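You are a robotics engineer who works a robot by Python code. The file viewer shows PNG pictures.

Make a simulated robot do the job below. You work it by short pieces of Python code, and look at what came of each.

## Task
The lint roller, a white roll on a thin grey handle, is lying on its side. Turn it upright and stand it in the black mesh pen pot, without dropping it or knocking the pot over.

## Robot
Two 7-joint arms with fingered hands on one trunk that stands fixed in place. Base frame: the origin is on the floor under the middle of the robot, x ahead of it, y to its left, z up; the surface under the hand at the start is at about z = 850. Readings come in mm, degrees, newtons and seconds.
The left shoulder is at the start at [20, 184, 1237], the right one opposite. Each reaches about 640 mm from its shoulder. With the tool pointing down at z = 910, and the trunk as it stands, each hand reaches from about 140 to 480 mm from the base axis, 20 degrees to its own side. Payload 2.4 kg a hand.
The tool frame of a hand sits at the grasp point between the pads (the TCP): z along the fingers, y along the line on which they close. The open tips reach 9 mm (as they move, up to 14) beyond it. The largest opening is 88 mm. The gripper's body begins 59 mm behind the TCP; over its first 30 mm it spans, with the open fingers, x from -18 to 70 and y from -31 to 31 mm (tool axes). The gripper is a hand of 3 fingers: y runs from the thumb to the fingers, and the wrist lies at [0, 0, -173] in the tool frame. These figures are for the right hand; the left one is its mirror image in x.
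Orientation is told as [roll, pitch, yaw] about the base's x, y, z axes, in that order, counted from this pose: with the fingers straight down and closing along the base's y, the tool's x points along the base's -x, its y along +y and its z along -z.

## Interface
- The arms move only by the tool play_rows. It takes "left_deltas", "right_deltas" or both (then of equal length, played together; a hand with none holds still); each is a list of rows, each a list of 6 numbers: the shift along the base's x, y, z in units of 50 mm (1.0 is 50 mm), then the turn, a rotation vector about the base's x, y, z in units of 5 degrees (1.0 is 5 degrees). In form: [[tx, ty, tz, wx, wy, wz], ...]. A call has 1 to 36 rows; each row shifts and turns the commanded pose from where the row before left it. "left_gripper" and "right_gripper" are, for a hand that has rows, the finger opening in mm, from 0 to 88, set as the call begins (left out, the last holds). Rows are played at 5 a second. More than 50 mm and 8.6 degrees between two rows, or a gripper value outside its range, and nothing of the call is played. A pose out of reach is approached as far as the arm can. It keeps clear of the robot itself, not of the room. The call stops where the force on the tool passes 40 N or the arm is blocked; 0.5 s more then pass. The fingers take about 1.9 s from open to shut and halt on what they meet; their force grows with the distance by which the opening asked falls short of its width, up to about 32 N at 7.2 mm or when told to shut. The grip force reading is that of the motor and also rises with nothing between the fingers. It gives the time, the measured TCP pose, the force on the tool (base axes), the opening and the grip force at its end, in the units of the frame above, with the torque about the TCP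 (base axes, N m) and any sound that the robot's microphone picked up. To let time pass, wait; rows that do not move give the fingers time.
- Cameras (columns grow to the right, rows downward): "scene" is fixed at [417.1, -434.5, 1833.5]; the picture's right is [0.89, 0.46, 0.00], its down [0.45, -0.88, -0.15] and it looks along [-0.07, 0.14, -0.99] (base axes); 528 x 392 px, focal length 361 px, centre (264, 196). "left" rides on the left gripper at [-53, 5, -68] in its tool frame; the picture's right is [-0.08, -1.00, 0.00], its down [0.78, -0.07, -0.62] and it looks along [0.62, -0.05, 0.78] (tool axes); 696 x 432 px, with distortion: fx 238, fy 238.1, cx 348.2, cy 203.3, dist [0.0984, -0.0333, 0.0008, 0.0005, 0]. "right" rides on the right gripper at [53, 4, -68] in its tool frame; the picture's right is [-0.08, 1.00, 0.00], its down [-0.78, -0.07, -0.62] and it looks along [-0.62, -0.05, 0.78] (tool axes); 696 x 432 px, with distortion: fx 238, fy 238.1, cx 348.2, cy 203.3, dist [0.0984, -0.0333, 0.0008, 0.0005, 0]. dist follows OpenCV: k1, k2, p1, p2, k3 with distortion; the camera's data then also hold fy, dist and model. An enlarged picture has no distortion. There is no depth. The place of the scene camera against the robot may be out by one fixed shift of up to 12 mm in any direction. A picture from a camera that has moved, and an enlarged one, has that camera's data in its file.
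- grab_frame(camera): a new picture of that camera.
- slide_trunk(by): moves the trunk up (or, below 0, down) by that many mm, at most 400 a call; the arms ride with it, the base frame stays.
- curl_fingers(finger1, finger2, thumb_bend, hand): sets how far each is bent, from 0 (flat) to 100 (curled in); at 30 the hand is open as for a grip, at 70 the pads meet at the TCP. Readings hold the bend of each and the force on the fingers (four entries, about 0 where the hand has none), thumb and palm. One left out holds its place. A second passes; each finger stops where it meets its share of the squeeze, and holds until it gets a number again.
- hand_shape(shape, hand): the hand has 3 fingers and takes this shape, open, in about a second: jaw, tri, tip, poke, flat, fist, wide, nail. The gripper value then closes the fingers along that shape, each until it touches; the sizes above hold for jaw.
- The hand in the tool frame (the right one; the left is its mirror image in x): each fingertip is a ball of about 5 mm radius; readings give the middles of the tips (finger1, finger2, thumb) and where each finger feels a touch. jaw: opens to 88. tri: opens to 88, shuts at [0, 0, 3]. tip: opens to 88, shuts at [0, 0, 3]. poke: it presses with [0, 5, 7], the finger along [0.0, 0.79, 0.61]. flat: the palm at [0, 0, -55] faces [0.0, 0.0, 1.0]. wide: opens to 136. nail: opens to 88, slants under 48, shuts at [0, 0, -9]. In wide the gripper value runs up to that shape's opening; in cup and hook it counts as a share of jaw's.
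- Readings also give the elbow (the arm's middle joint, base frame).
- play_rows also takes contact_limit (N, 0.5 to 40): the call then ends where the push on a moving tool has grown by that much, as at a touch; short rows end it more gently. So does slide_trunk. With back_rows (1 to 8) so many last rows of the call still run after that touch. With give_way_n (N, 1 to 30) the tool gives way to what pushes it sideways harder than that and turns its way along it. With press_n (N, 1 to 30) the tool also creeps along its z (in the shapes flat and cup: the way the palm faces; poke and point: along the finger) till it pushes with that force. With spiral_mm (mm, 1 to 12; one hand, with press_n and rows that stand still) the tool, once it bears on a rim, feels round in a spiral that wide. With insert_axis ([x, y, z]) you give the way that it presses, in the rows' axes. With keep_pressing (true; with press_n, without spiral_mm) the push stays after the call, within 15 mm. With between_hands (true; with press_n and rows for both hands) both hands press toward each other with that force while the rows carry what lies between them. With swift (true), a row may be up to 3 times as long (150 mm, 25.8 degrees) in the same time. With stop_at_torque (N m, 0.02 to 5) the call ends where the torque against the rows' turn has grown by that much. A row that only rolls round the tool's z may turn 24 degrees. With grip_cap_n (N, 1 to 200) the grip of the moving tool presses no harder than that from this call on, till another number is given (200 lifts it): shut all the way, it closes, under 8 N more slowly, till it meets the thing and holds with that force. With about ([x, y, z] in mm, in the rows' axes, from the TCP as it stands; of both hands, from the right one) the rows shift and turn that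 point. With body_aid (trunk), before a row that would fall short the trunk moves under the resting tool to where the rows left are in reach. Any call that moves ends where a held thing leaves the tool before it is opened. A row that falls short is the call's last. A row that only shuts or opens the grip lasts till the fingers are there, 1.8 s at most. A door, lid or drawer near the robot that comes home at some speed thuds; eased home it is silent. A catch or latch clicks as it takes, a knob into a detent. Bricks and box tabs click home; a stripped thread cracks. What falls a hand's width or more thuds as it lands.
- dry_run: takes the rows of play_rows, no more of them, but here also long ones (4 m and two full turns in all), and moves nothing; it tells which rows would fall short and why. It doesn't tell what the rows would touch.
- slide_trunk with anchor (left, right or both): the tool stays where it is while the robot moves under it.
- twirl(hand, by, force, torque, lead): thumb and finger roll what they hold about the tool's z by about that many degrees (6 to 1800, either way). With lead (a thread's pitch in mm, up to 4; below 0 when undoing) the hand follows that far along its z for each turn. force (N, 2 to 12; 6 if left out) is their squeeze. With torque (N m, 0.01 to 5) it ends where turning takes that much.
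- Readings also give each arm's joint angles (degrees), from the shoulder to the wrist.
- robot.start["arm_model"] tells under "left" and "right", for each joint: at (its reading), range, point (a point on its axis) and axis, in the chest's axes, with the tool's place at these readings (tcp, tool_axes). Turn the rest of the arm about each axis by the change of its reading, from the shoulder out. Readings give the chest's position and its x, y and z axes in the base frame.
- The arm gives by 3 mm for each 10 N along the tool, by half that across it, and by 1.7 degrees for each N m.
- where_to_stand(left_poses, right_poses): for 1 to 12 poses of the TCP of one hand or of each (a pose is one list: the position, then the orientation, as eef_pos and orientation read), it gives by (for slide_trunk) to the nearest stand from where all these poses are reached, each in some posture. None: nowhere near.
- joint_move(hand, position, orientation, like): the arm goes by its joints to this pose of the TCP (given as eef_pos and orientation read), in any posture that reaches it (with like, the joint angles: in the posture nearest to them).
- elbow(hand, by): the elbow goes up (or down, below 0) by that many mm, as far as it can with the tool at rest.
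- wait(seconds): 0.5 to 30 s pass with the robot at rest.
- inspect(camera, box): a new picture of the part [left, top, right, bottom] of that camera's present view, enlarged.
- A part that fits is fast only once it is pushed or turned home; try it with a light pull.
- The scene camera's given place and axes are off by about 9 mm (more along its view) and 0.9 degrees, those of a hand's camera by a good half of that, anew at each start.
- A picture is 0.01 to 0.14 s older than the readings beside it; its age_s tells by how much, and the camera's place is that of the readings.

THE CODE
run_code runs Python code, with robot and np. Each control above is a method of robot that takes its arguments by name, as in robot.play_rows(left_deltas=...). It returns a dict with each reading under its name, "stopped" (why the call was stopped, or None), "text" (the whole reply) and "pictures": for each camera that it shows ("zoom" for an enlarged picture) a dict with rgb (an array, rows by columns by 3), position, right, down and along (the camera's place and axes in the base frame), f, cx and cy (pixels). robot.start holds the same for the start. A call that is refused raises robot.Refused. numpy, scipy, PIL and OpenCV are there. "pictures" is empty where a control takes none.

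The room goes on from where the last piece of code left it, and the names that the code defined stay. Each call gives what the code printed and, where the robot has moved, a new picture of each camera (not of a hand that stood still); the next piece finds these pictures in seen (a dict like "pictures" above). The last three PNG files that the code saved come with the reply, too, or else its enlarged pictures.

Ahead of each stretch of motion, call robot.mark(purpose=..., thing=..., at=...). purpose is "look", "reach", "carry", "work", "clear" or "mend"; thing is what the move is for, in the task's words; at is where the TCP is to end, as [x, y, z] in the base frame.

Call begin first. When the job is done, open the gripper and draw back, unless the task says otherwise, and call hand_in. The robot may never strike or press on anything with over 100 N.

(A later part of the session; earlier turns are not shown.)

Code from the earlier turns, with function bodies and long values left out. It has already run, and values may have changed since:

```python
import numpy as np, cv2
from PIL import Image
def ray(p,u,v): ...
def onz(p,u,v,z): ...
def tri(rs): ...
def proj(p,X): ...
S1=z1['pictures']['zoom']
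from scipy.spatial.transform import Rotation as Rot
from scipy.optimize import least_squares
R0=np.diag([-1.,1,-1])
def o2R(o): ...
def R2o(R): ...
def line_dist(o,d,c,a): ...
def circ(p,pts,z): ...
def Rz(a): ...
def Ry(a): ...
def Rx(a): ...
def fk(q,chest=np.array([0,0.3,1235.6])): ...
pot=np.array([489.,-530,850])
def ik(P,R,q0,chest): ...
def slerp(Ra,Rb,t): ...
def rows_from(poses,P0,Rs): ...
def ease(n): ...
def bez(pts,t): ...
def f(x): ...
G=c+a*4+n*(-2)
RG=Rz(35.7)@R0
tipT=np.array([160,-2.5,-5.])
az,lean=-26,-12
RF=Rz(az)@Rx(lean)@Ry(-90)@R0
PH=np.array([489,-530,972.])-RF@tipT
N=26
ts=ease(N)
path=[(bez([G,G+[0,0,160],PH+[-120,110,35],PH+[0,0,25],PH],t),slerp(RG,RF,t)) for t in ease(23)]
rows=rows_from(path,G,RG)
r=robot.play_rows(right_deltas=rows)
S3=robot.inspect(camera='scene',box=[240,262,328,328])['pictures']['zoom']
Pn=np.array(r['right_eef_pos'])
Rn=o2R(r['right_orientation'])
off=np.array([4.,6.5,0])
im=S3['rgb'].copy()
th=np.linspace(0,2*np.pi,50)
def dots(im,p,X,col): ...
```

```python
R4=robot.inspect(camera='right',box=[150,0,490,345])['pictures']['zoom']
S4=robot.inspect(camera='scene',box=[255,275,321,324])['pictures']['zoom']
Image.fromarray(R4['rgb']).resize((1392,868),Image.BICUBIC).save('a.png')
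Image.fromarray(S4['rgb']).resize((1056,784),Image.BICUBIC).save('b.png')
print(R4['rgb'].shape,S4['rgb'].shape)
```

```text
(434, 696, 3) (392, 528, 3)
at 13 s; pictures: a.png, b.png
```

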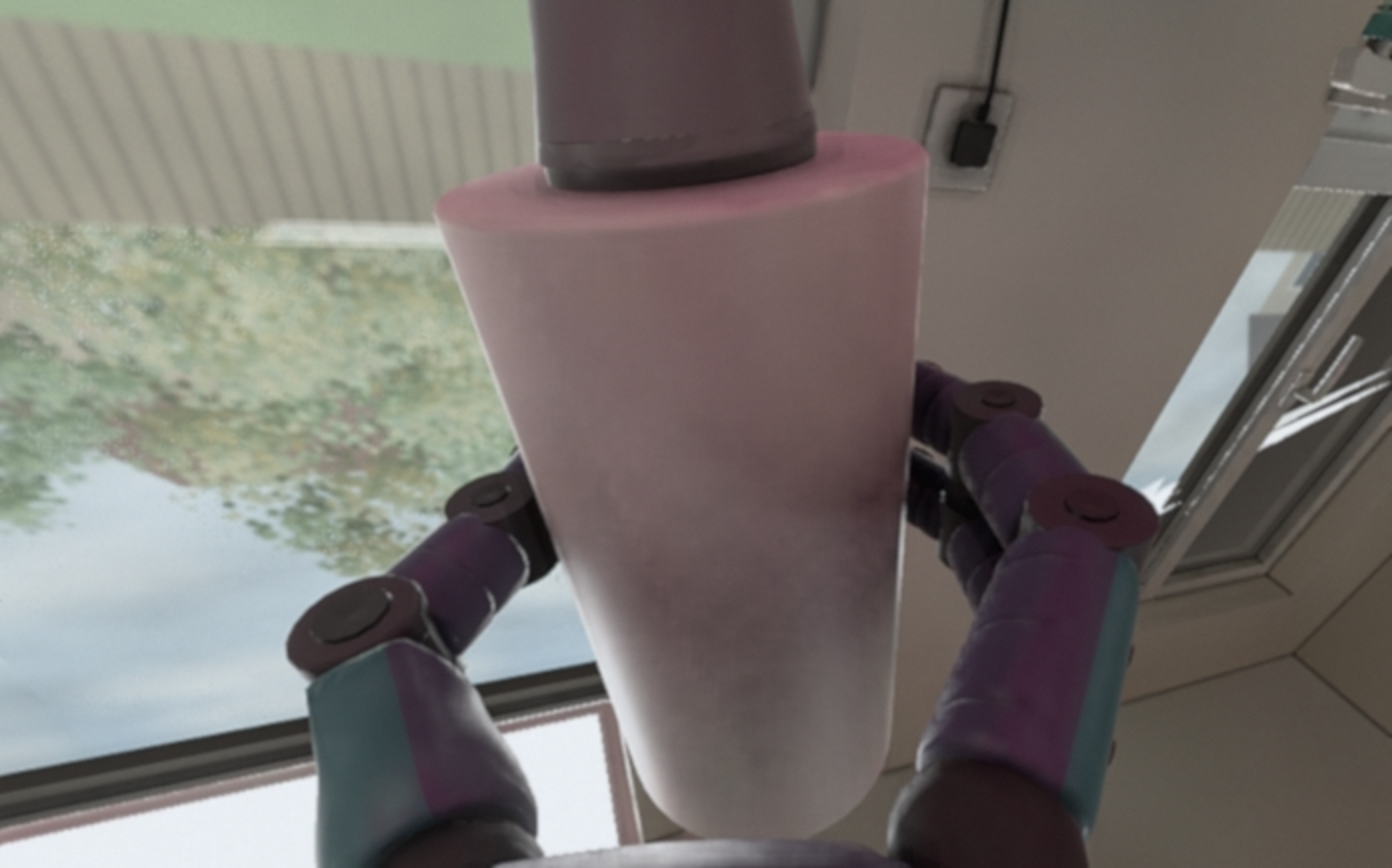

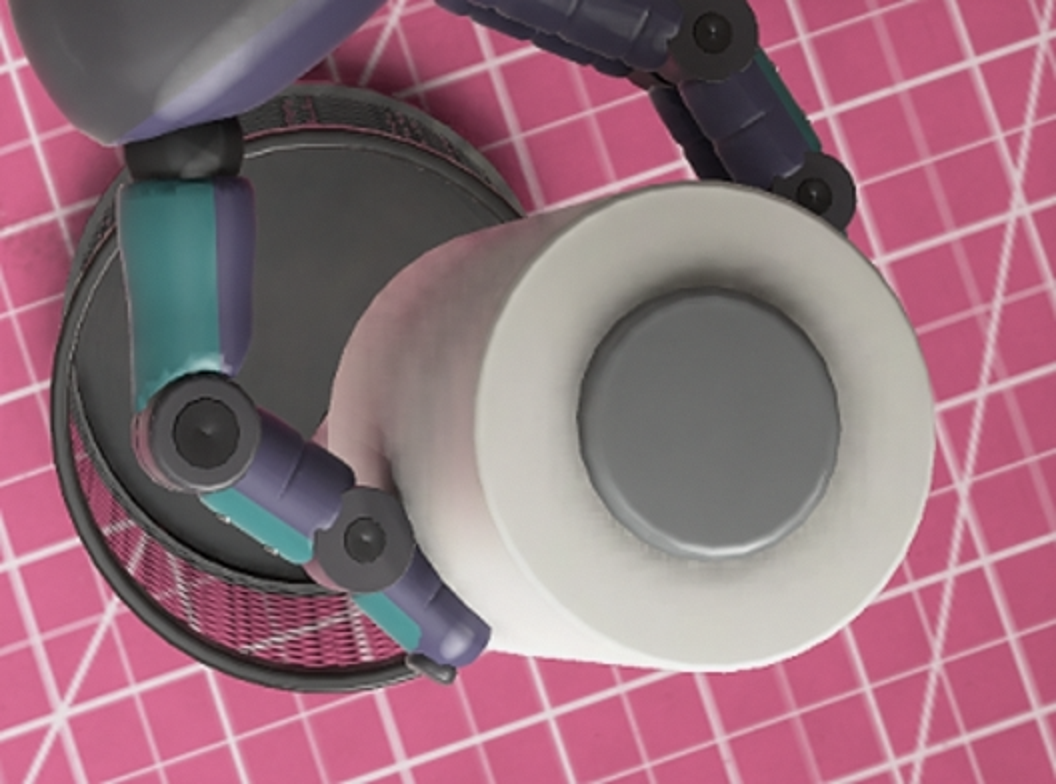

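```python
pts=[(437/2,220/2),(630/2,745/2),(927/2,160/2),(890/2,735/2)]
def f(x):
    cc=Pn+Rn@np.array([0,x[0],x[1]]);aa=Rn@np.array([1,x[2],x[3]]);aa/=np.linalg.norm(aa)
    return [line_dist(*ray(R4,*q),cc,aa)-25.3 for q in pts]
s=least_squares(f,[0,-5,0,0]);print(s.x[:2],np.degrees(s.x[2:]),s.fun)
tipT2=np.array([160,s.x[0]+160*s.x[2],s.x[1]+160*s.x[3]]);print(tipT2,Pn+Rn@tipT2)
# scene: top-face centre and lower-face centre
top=onz(S4,705/2,426/2,1129.5+57);low=onz(S4,(328+205)/2,438/2,1129.5-39)
print(top,low,low+(low-top)*120/98, 'pot in scene',onz(S4,325/2,412/2,944))
```

```text
[-4.4  6.4] [0.1 1.7] [ 0. -0. -0.  0.]
[160.   -4.2  11.2] [ 502.9 -538.9  973.9]
[ 509.6 -481.9 1186.5] [ 505.  -500.  1090.5] [ 499.3 -522.1  972.9] pot in scene [ 493.1 -523.6  944. ]
at 13 s; pictures: none, as the robot has not moved
```

```python
robot.mark(purpose='carry',thing='lint roller',at=[504.,-502.,1010.])
r=robot.slide_trunk(by=-98)
print(r['stopped'],r['right_eef_pos'],r['right_orientation'],r['right_contact_force'],r['right_gripper_width'])
if not r['stopped'] and np.linalg.norm(r['right_contact_force'])<3:
    dz=[3,4,3,2.5,2]+[1.3]*14
    rows=[[(-1.0/50 if i<5 else 0),(-0.4/50 if i<5 else 0),-d/50,0,0,0] for i,d in enumerate(dz)]
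    r=robot.play_rows(right_deltas=rows,contact_limit=2.5)
    print(r['text'])
```

```text
None [510.5, -499.7, 1032.1] [-89.2, -77.9, 63.4] [-0.3, -0.2, -0.6] 43.6
t: 17.6
left_eef_pos: [273.5, -43.4, 1090.9]
left_orientation: [0.0, 0.0, 0.2]
left_contact_force: [0.0, 0.6, -0.5]
left_wrist_torque: [0.03, -0.01, 0.02]
left_gripper_width: 87.9
left_gripper_force: 0.1
left_shape: jaw
left_bend: [30.0, 30.0, 30.0]
left_finger forces: [0.0, 0.1, 0.0, 0.0, 0.0, 0.1]
left_fingertips: [[-8.1, 49.2, 2.8], [8.0, 49.1, 3.4], [0.2, -49.7, 2.8]]
left_joint angles: [121.2, 3.8, 84.5, 90.1, 121.2, 87.2, -6.0]
left_elbow: [229.2, 175.1, 1264.6]
right_eef_pos: [504.4, -502.0, 1012.4]
right_orientation: [-89.1, -78.0, 63.3]
right_contact_force: [1.0, 0.1, -0.5]
right_wrist_torque: [-0.02, 0.04, -0.03]
right_gripper_width: 43.6
right_gripper_force: 19.8
right_shape: jaw
right_bend: [51.0, 51.0, 50.0]
right_finger forces: [10.3, 10.5, 0.0, 0.0, 20.1, 0.1]
right_fingertips: [[7.7, 26.9, 4.5], [-7.3, 26.3, 4.3], [-0.2, -29.5, 1.6]]
right_touch: [[8.5, 24.1, 3.7], [-7.6, 24.0, 2.7], [-0.3, -26.9, -0.4]]
right_joint angles: [98.5, 23.1, -30.5, 58.6, -1.7, 50.4, -74.0]
right_elbow: [237.8, -293.3, 1147.9]
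right joints allow a turn about the tool's z of: [350.0, -200.0]
trunk travel left (down, up): [-352.0, 478.0]
chest position: [0.1, -0.4, 1139.5]
chest axes: [[1.0, 0.0, -0.0003], [0.0, 1.0, 0.0001], [0.0003, -0.0001, 1.0]]
stopped in row 10 (right hand): the force on the tool changed by as much as was asked; the commanded pose now lies on the row's line, as far along as the tool got
at 18 s; pictures: scene, right, left
```

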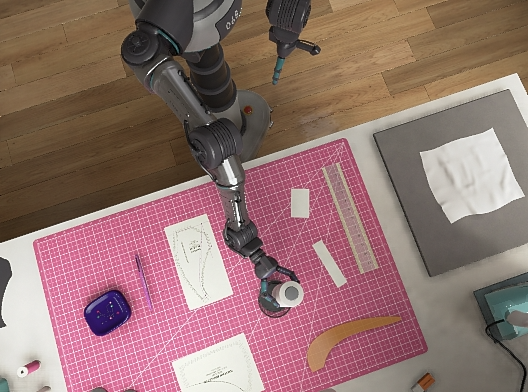

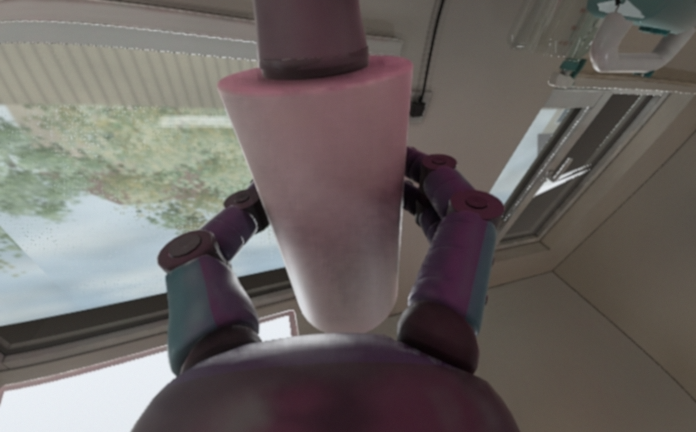

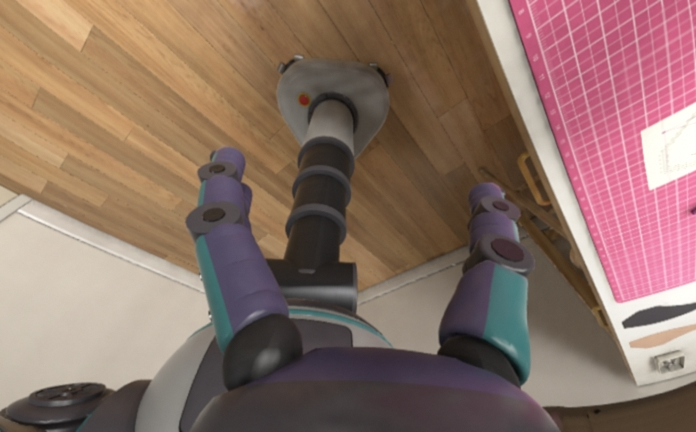

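```python
S5=robot.inspect(camera='scene',box=[248,272,314,321])['pictures']['zoom']
Image.fromarray(S5['rgb']).resize((1056,784),Image.BICUBIC).save('a.png')
im=S5['rgb'].copy()
dots(im,S5,np.c_[493+40.4*np.cos(th),-523.7+40.4*np.sin(th),944+0*th],(0,255,0))
Image.fromarray(im).resize((1056,784),Image.BICUBIC).save('b.png')
```

```text
at 18 s; pictures: a.png, b.png
```

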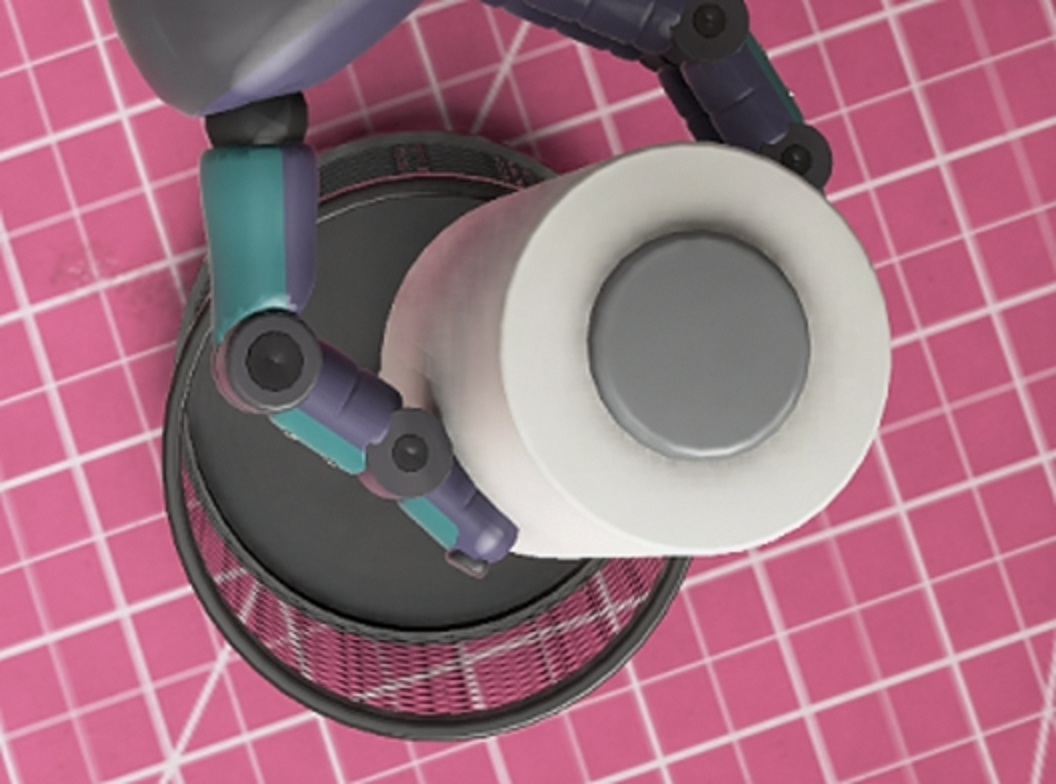

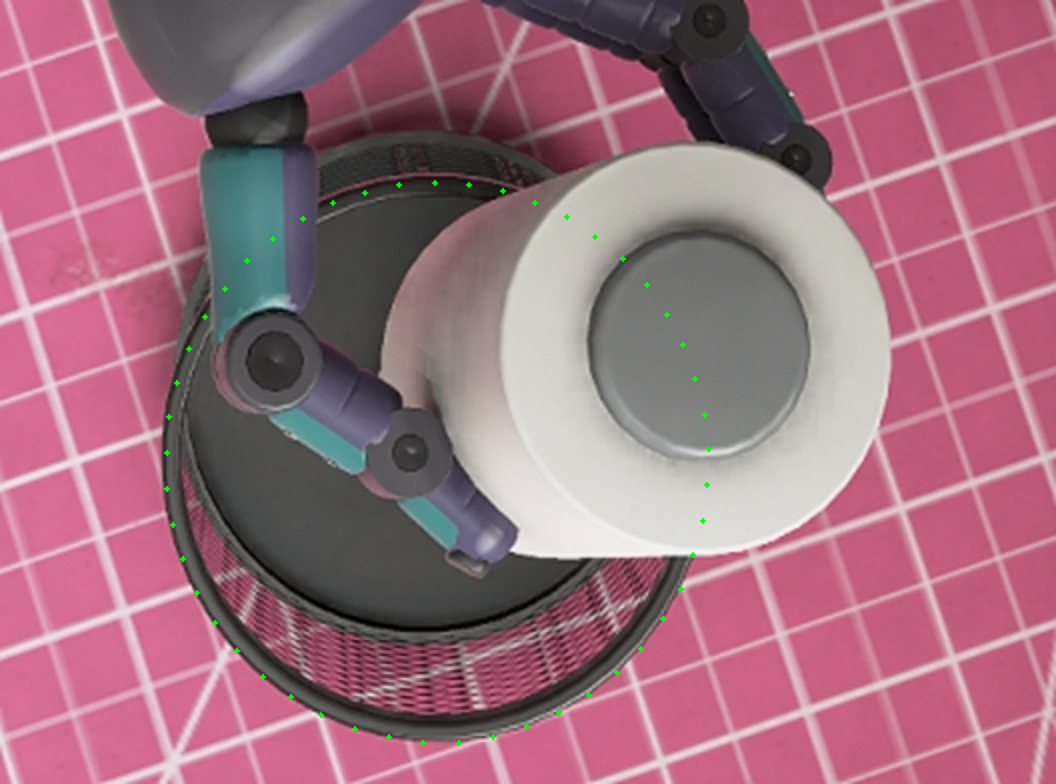

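```python
pc=np.array([493.,-523.7,0])
top=onz(S5,695/2,349/2,1012.4+57);low=onz(S5,564/2,377/2,1012.4-39)
u=(top-low)/np.linalg.norm(top-low)
print('axis',u*100,np.degrees(np.arccos(u[2])))
for z in (856,868,944,973):
    X=low+u*(z-low[2])/u[2]-pc;print(z,X[:2],np.linalg.norm(X[:2]).round(1))
Pn=np.array(r['right_eef_pos']);Rn=o2R(r['right_orientation']);print(-Rn[:,0]*100,Rn[:,1]*100,Rn[:,2]*100)
# handle widths from the first scene picture
Image.fromarray(S1['rgb'][160:270,40:290]).resize((1250,550),Image.BICUBIC).save('a.png')
```

```text
axis [ 4.  18.7 98.1] 11.045494078146495
856 [ 3.8 -0.7] 3.8
868 [4.3 1.6] 4.6
944 [ 7.4 16.1] 17.7
973 [ 8.6 21.6] 23.3
[ 9.3 18.6 97.8] [ 42.5  88.1 -20.8] [ 90.  -43.6  -0.3]
at 18 s; pictures: a.png
```

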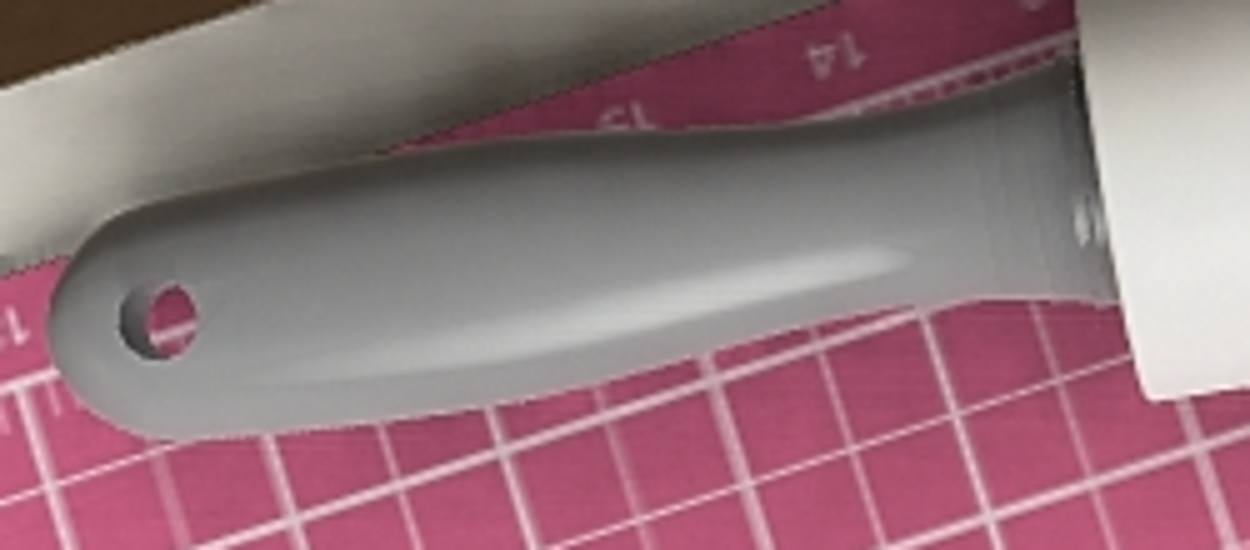

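```python
u0=np.array([3.1,14.5,76]);u0/=np.linalg.norm(u0)
u1=np.array([6.6,23.3,76]);u1/=np.linalg.norm(u1)
ax=np.cross(u0,u1);ang=np.arcsin(np.linalg.norm(ax));ax/=np.linalg.norm(ax)
B=Pn+Rn@np.array([146,-3,2.]);sh=np.array([-2.8,-1.6,-0.4])
path=[]
for t in ease(7):
    Q=Rot.from_rotvec(ax*ang*t).as_matrix()
    path.append((B+sh*t+Q@(Pn-B),Q@Rn))
rows=rows_from(path,Pn,Rn)
print(np.degrees(ang),path[-1][0])
d=robot.dry_run(right_deltas=rows);print(d['text'])
if 'every row' in d['text']:
    robot.mark(purpose='carry',thing='lint roller',at=[float(x) for x in path[-1][0]])
    r=robot.play_rows(right_deltas=rows,contact_limit=6)
    print(r['text'])
    S6=robot.inspect(camera='scene',box=[248,270,314,319])['pictures']['zoom']
    im=S6['rgb'].copy()
    dots(im,S6,np.c_[493+40.4*np.cos(th),-523.7+40.4*np.sin(th),944+0*th],(0,255,0))
    Image.fromarray(im).resize((1056,784),Image.BICUBIC).save('b.png')
```

```text
6.695607749211653 [ 507.8 -488.5 1007.1]
every row is in reach
right fingertips at the last pose, as now bent (base frame): [[522.0, -470.0, 990.0], [523.0, -466.0, 1006.0], [497.0, -514.0, 1016.0]]
t: 19.3
left_eef_pos: [273.3, -43.4, 1090.9]
left_orientation: [0.0, 0.0, 0.2]
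left_contact_force: [0.2, 0.2, -0.1]
left_wrist_torque: [0.02, 0.0, -0.03]
left_gripper_width: 87.9
left_gripper_force: 0.0
left_shape: jaw
left_bend: [30.0, 30.0, 30.0]
left_finger forces: [0.0, 0.0, 0.0, 0.1, 0.1, 0.0]
left_fingertips: [[-8.1, 49.2, 2.8], [8.0, 49.1, 3.4], [0.2, -49.7, 2.8]]
left_joint angles: [121.2, 3.8, 84.5, 90.1, 121.2, 87.2, -6.0]
left_elbow: [229.2, 175.1, 1264.6]
right_eef_pos: [507.1, -489.1, 1007.6]
right_orientation: [-91.2, -71.3, 64.8]
right_contact_force: [-1.0, -0.9, 1.1]
right_wrist_torque: [-0.08, 0.03, -0.01]
right_gripper_width: 43.6
right_gripper_force: 19.6
right_shape: jaw
right_bend: [51.0, 51.0, 50.0]
right_finger forces: [9.8, 10.3, 0.0, 0.0, 20.7, 0.0]
right_fingertips: [[7.9, 26.0, 3.7], [-7.3, 26.3, 4.3], [-0.2, -29.5, 1.6]]
right_touch: [[7.8, 24.1, 2.7], [-7.4, 23.5, 2.8], [-0.8, -27.3, -0.9]]
right_joint angles: [97.5, 19.6, -32.0, 60.6, 3.2, 51.7, -81.5]
right_elbow: [237.5, -275.6, 1146.3]
right joints allow a turn about the tool's z of: [320.0, -200.0]
trunk travel left (down, up): [-352.0, 478.0]
chest position: [-0.1, -0.3, 1139.6]
chest axes: [[1.0, -0.0001, -0.0001], [0.0001, 1.0, 0.0001], [0.0001, -0.0001, 1.0]]
at 19 s; pictures: scene, right, b.png
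```

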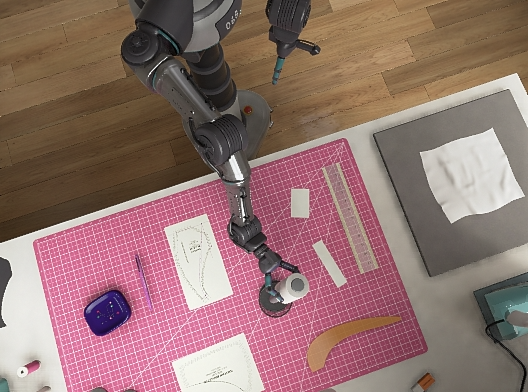

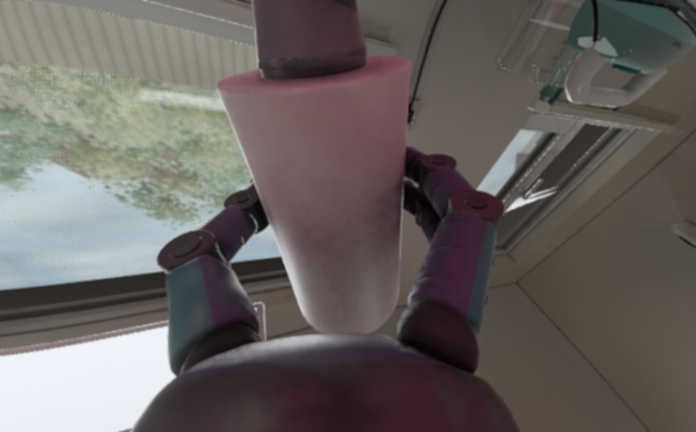

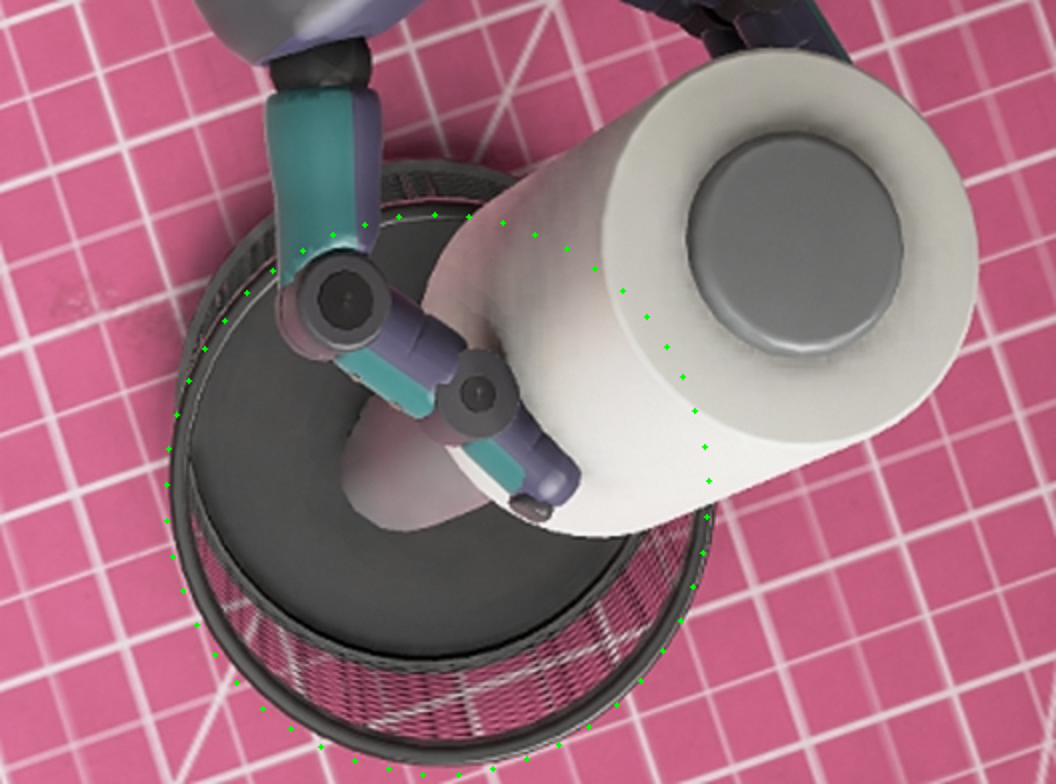

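```python
Pn=np.array(r['right_eef_pos']);Rn=o2R(r['right_orientation'])
robot.mark(purpose='clear',thing='lint roller',at=[float(x) for x in Pn])
r=robot.play_rows(right_deltas=[[0]*6],right_gripper=88)
print(r['text'])
S7=robot.inspect(camera='scene',box=[244,262,324,322])['pictures']['zoom']
im=S7['rgb'].copy()
dots(im,S7,np.c_[493+40.4*np.cos(th),-523.7+40.4*np.sin(th),944+0*th],(0,255,0))
Image.fromarray(im).resize((1056,784),Image.BICUBIC).save('b.png')
```

```text
t: 21.0
left_eef_pos: [271.8, -42.8, 1090.8]
left_orientation: [0.0, 0.0, 0.2]
left_contact_force: [0.5, 0.0, 0.2]
left_mean force: [-0.02, 0.3, 0.25]
left_wrist_torque: [0.01, 0.03, -0.01]
left_gripper_width: 87.9
left_gripper_force: 0.0
left_shape: jaw
left_bend: [30.0, 30.0, 30.0]
left_finger forces: [0.0, 0.0, 0.0, 0.0, 0.0, 0.1]
left_fingertips: [[-8.1, 49.2, 2.8], [8.0, 49.1, 3.4], [0.2, -49.7, 2.8]]
left_joint angles: [121.2, 3.8, 84.5, 90.1, 121.2, 87.2, -6.0]
left_elbow: [229.2, 175.1, 1264.6]
right_eef_pos: [507.4, -488.9, 1007.1]
right_orientation: [-91.1, -71.4, 64.5]
right_contact_force: [0.0, -0.2, -0.8]
right_mean force: [-0.13, -0.04, 0.37]
right_wrist_torque: [-0.03, 0.04, -0.02]
right_gripper_width: 86.9
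right_gripper_force: 0.1
right_shape: jaw
right_bend: [29.0, 30.0, 31.0]
right_finger forces: [0.0, 0.0, 0.0, 0.0, 0.1, 0.0]
right_fingertips: [[8.7, 50.3, 3.0], [-7.5, 49.1, 3.1], [0.4, -50.5, 2.6]]
right_joint angles: [97.4, 19.6, -31.9, 60.6, 3.2, 51.7, -81.3]
right_elbow: [237.5, -275.6, 1146.3]
right joints allow a turn about the tool's z of: [320.0, -200.0]
trunk travel left (down, up): [-352.0, 478.0]
chest position: [0.1, -0.4, 1139.6]
chest axes: [[1.0, 0.0, -0.0003], [0.0, 1.0, 0.0001], [0.0003, -0.0001, 1.0]]
at 21 s; pictures: scene, right, b.png
```

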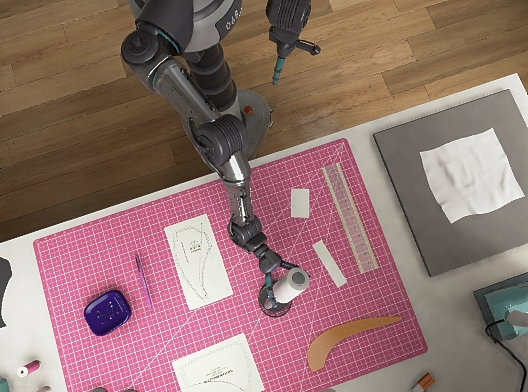

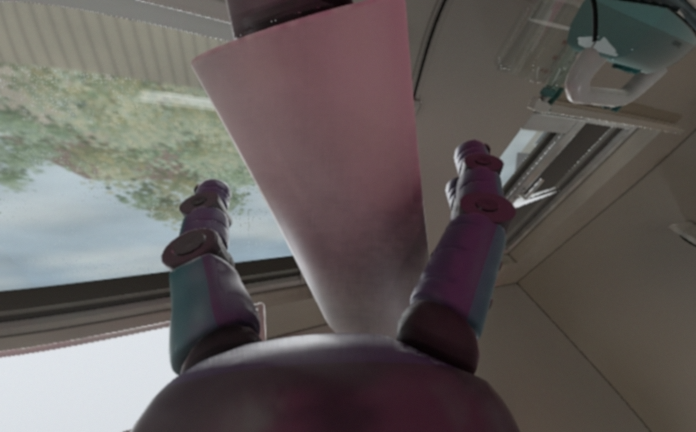

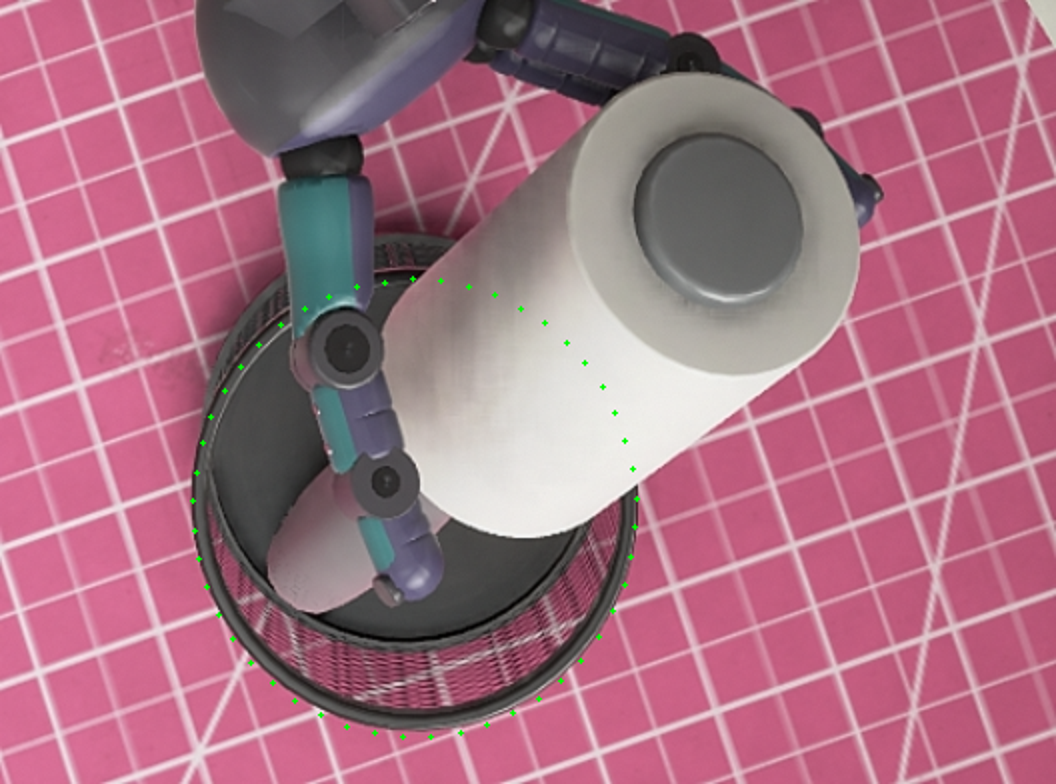

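```python
R5=robot.inspect(camera='right',box=[150,0,490,345])['pictures']['zoom']
Image.fromarray(R5['rgb']).resize((1392,868),Image.BICUBIC).save('a.png')
best=[]
def f(x):
    tip=np.array([x[0],x[1],856+13.5]);uu=np.array([x[2],x[3],1]);uu/=np.linalg.norm(uu)
    e=list(proj(S7,tip+uu*(218-13.5))[0]-[715/2,224/2])+list(proj(S7,tip)[0]-[322/2,558/2])
    return e
s=least_squares(f,[480,-545,0,0.5]);uu=np.array([s.x[2],s.x[3],1]);uu/=np.linalg.norm(uu)
print(s.x[:2]-pc[:2],uu*100,np.degrees(np.arccos(uu[2])))
Pn=np.array(r['right_eef_pos']);Rn=o2R(r['right_orientation'])
tip=np.array([*s.x[:2],869.5])
for L in (105,150,205): print(L,(tip+uu*L-np.array([5,5,0])-Pn)@Rn)
```

```text
[ -5.3 -24.6] [ 9.7 47.4 87.5] 28.94684475398718
105 [49.5 -4.  -6.7]
150 [  5.5   3.4 -12.1]
205 [-48.4  12.4 -18.7]
at 21 s; pictures: a.png
```

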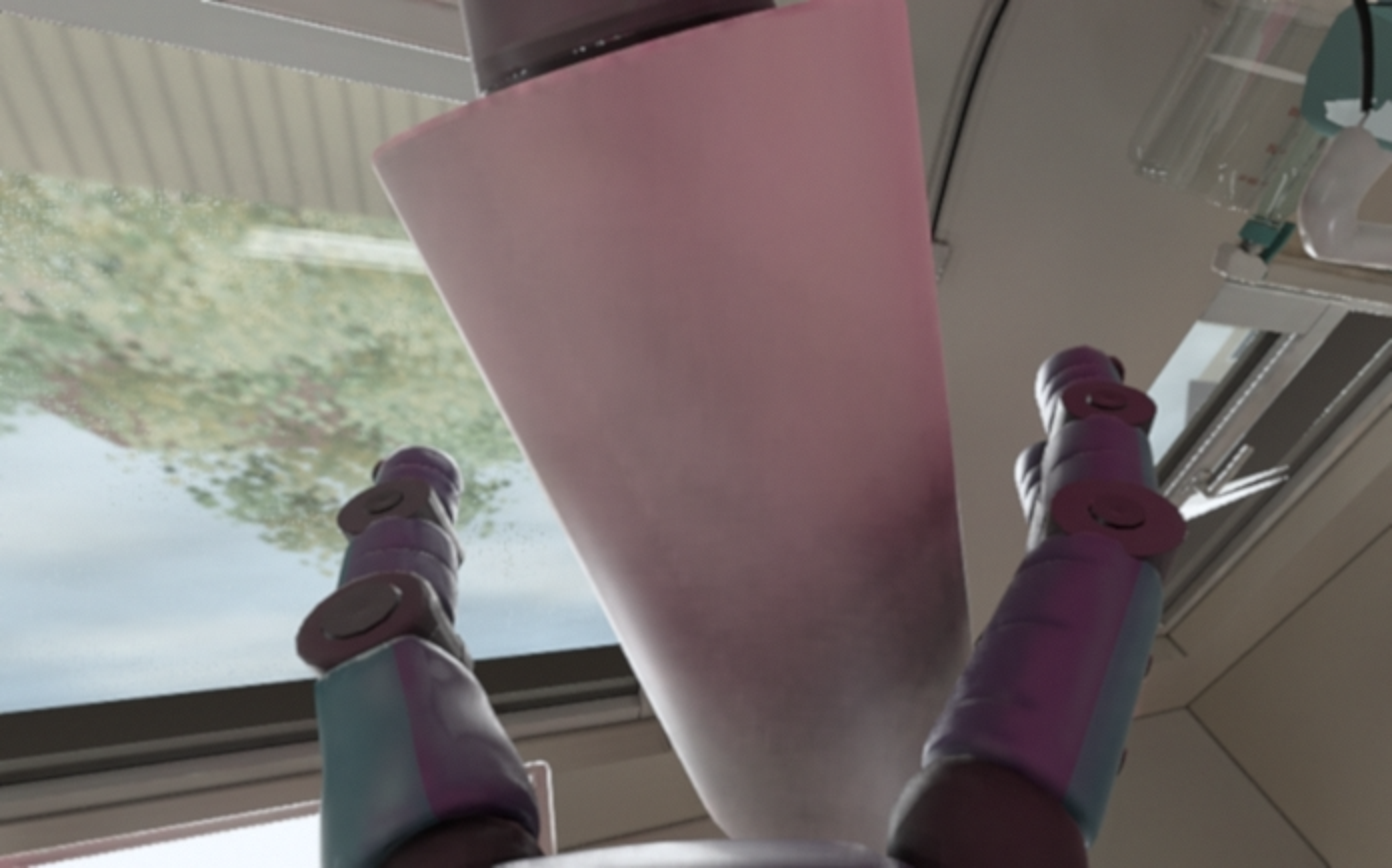

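```python
back=-Rn[:,2].copy();back[2]=0;back/=np.linalg.norm(back)
end=Pn+back*120+[0,0,45]
path=[(bez([Pn,Pn+back*85,end],t),Rn) for t in ease(9)]
rows=rows_from(path,Pn,Rn)
d=robot.dry_run(right_deltas=rows);print(d['text'])
if 'every row' in d['text']:
    robot.mark(purpose='clear',thing='lint roller',at=[float(x) for x in end])
    r=robot.play_rows(right_deltas=rows)
    print(r['text'])
    S8=robot.inspect(camera='scene',box=[244,262,324,322])['pictures']['zoom']
    im=S8['rgb'].copy()
    dots(im,S8,np.c_[493+40.4*np.cos(th),-523.7+40.4*np.sin(th),944+0*th],(0,255,0))
    Image.fromarray(im).resize((1056,784),Image.BICUBIC).save('b.png')
```

```text
every row is in reach
right fingertips at the last pose, as now bent (base frame): [[423.0, -396.0, 1028.0], [425.0, -392.0, 1043.0], [382.0, -479.0, 1067.0]]
t: 23.1
left_eef_pos: [271.7, -42.8, 1090.8]
left_orientation: [0.0, 0.0, 0.2]
left_contact_force: [0.0, 0.9, 0.2]
left_wrist_torque: [0.02, 0.02, -0.01]
left_gripper_width: 87.9
left_gripper_force: 0.0
left_shape: jaw
left_bend: [30.0, 30.0, 30.0]
left_finger forces: [0.0, 0.1, 0.0, 0.1, 0.1, 0.0]
left_fingertips: [[-8.1, 49.2, 2.8], [8.0, 49.1, 3.4], [0.2, -49.7, 2.8]]
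left_joint angles: [121.2, 3.8, 84.5, 90.1, 121.2, 87.2, -6.0]
left_elbow: [229.2, 175.1, 1264.6]
right_eef_pos: [400.7, -435.4, 1050.6]
right_orientation: [-91.1, -71.4, 64.7]
right_contact_force: [0.2, -0.2, -0.1]
right_wrist_torque: [0.0, 0.04, 0.01]
right_gripper_width: 87.1
right_gripper_force: 0.1
right_shape: jaw
right_bend: [30.0, 30.0, 30.0]
right_finger forces: [0.1, 0.0, 0.0, 0.1, 0.1, 0.0]
right_fingertips: [[8.7, 50.3, 3.0], [-7.5, 49.1, 3.1], [0.4, -50.5, 2.6]]
right_joint angles: [119.3, 8.2, -38.6, 113.2, -0.8, 80.4, -79.1]
right_elbow: [236.0, -234.7, 1238.0]
right joints allow a turn about the tool's z of: [340.0, -100.0]
trunk travel left (down, up): [-352.0, 478.0]
chest position: [0.1, -0.3, 1139.6]
chest axes: [[1.0, 0.0, -0.0003], [0.0, 1.0, 0.0001], [0.0003, -0.0001, 1.0]]
at 23 s; pictures: scene, right, b.png
```

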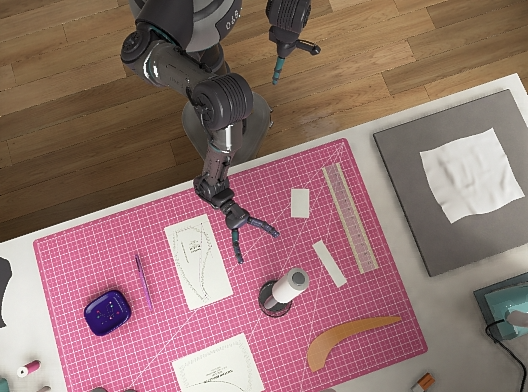

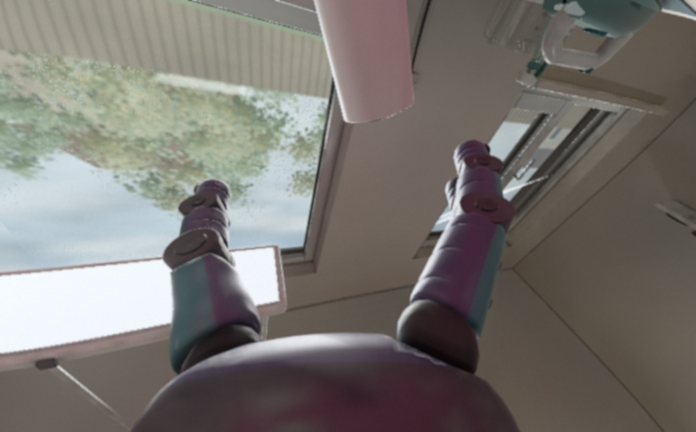

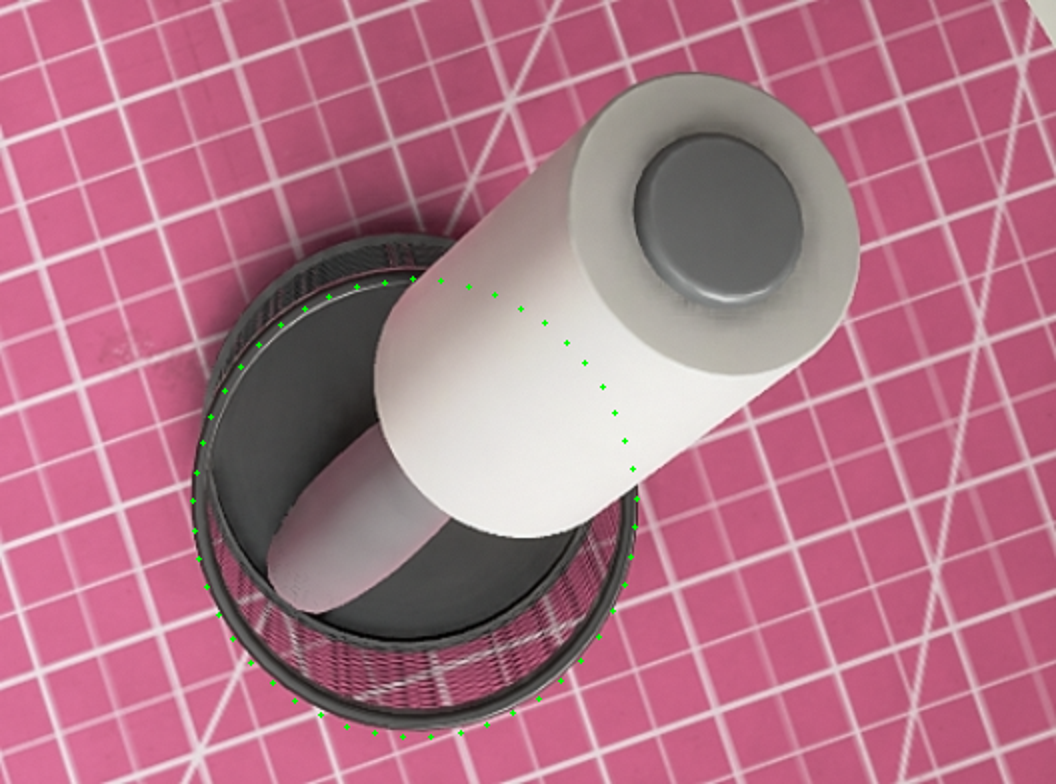

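Request:
hand_in()

```text
Handed in.
```

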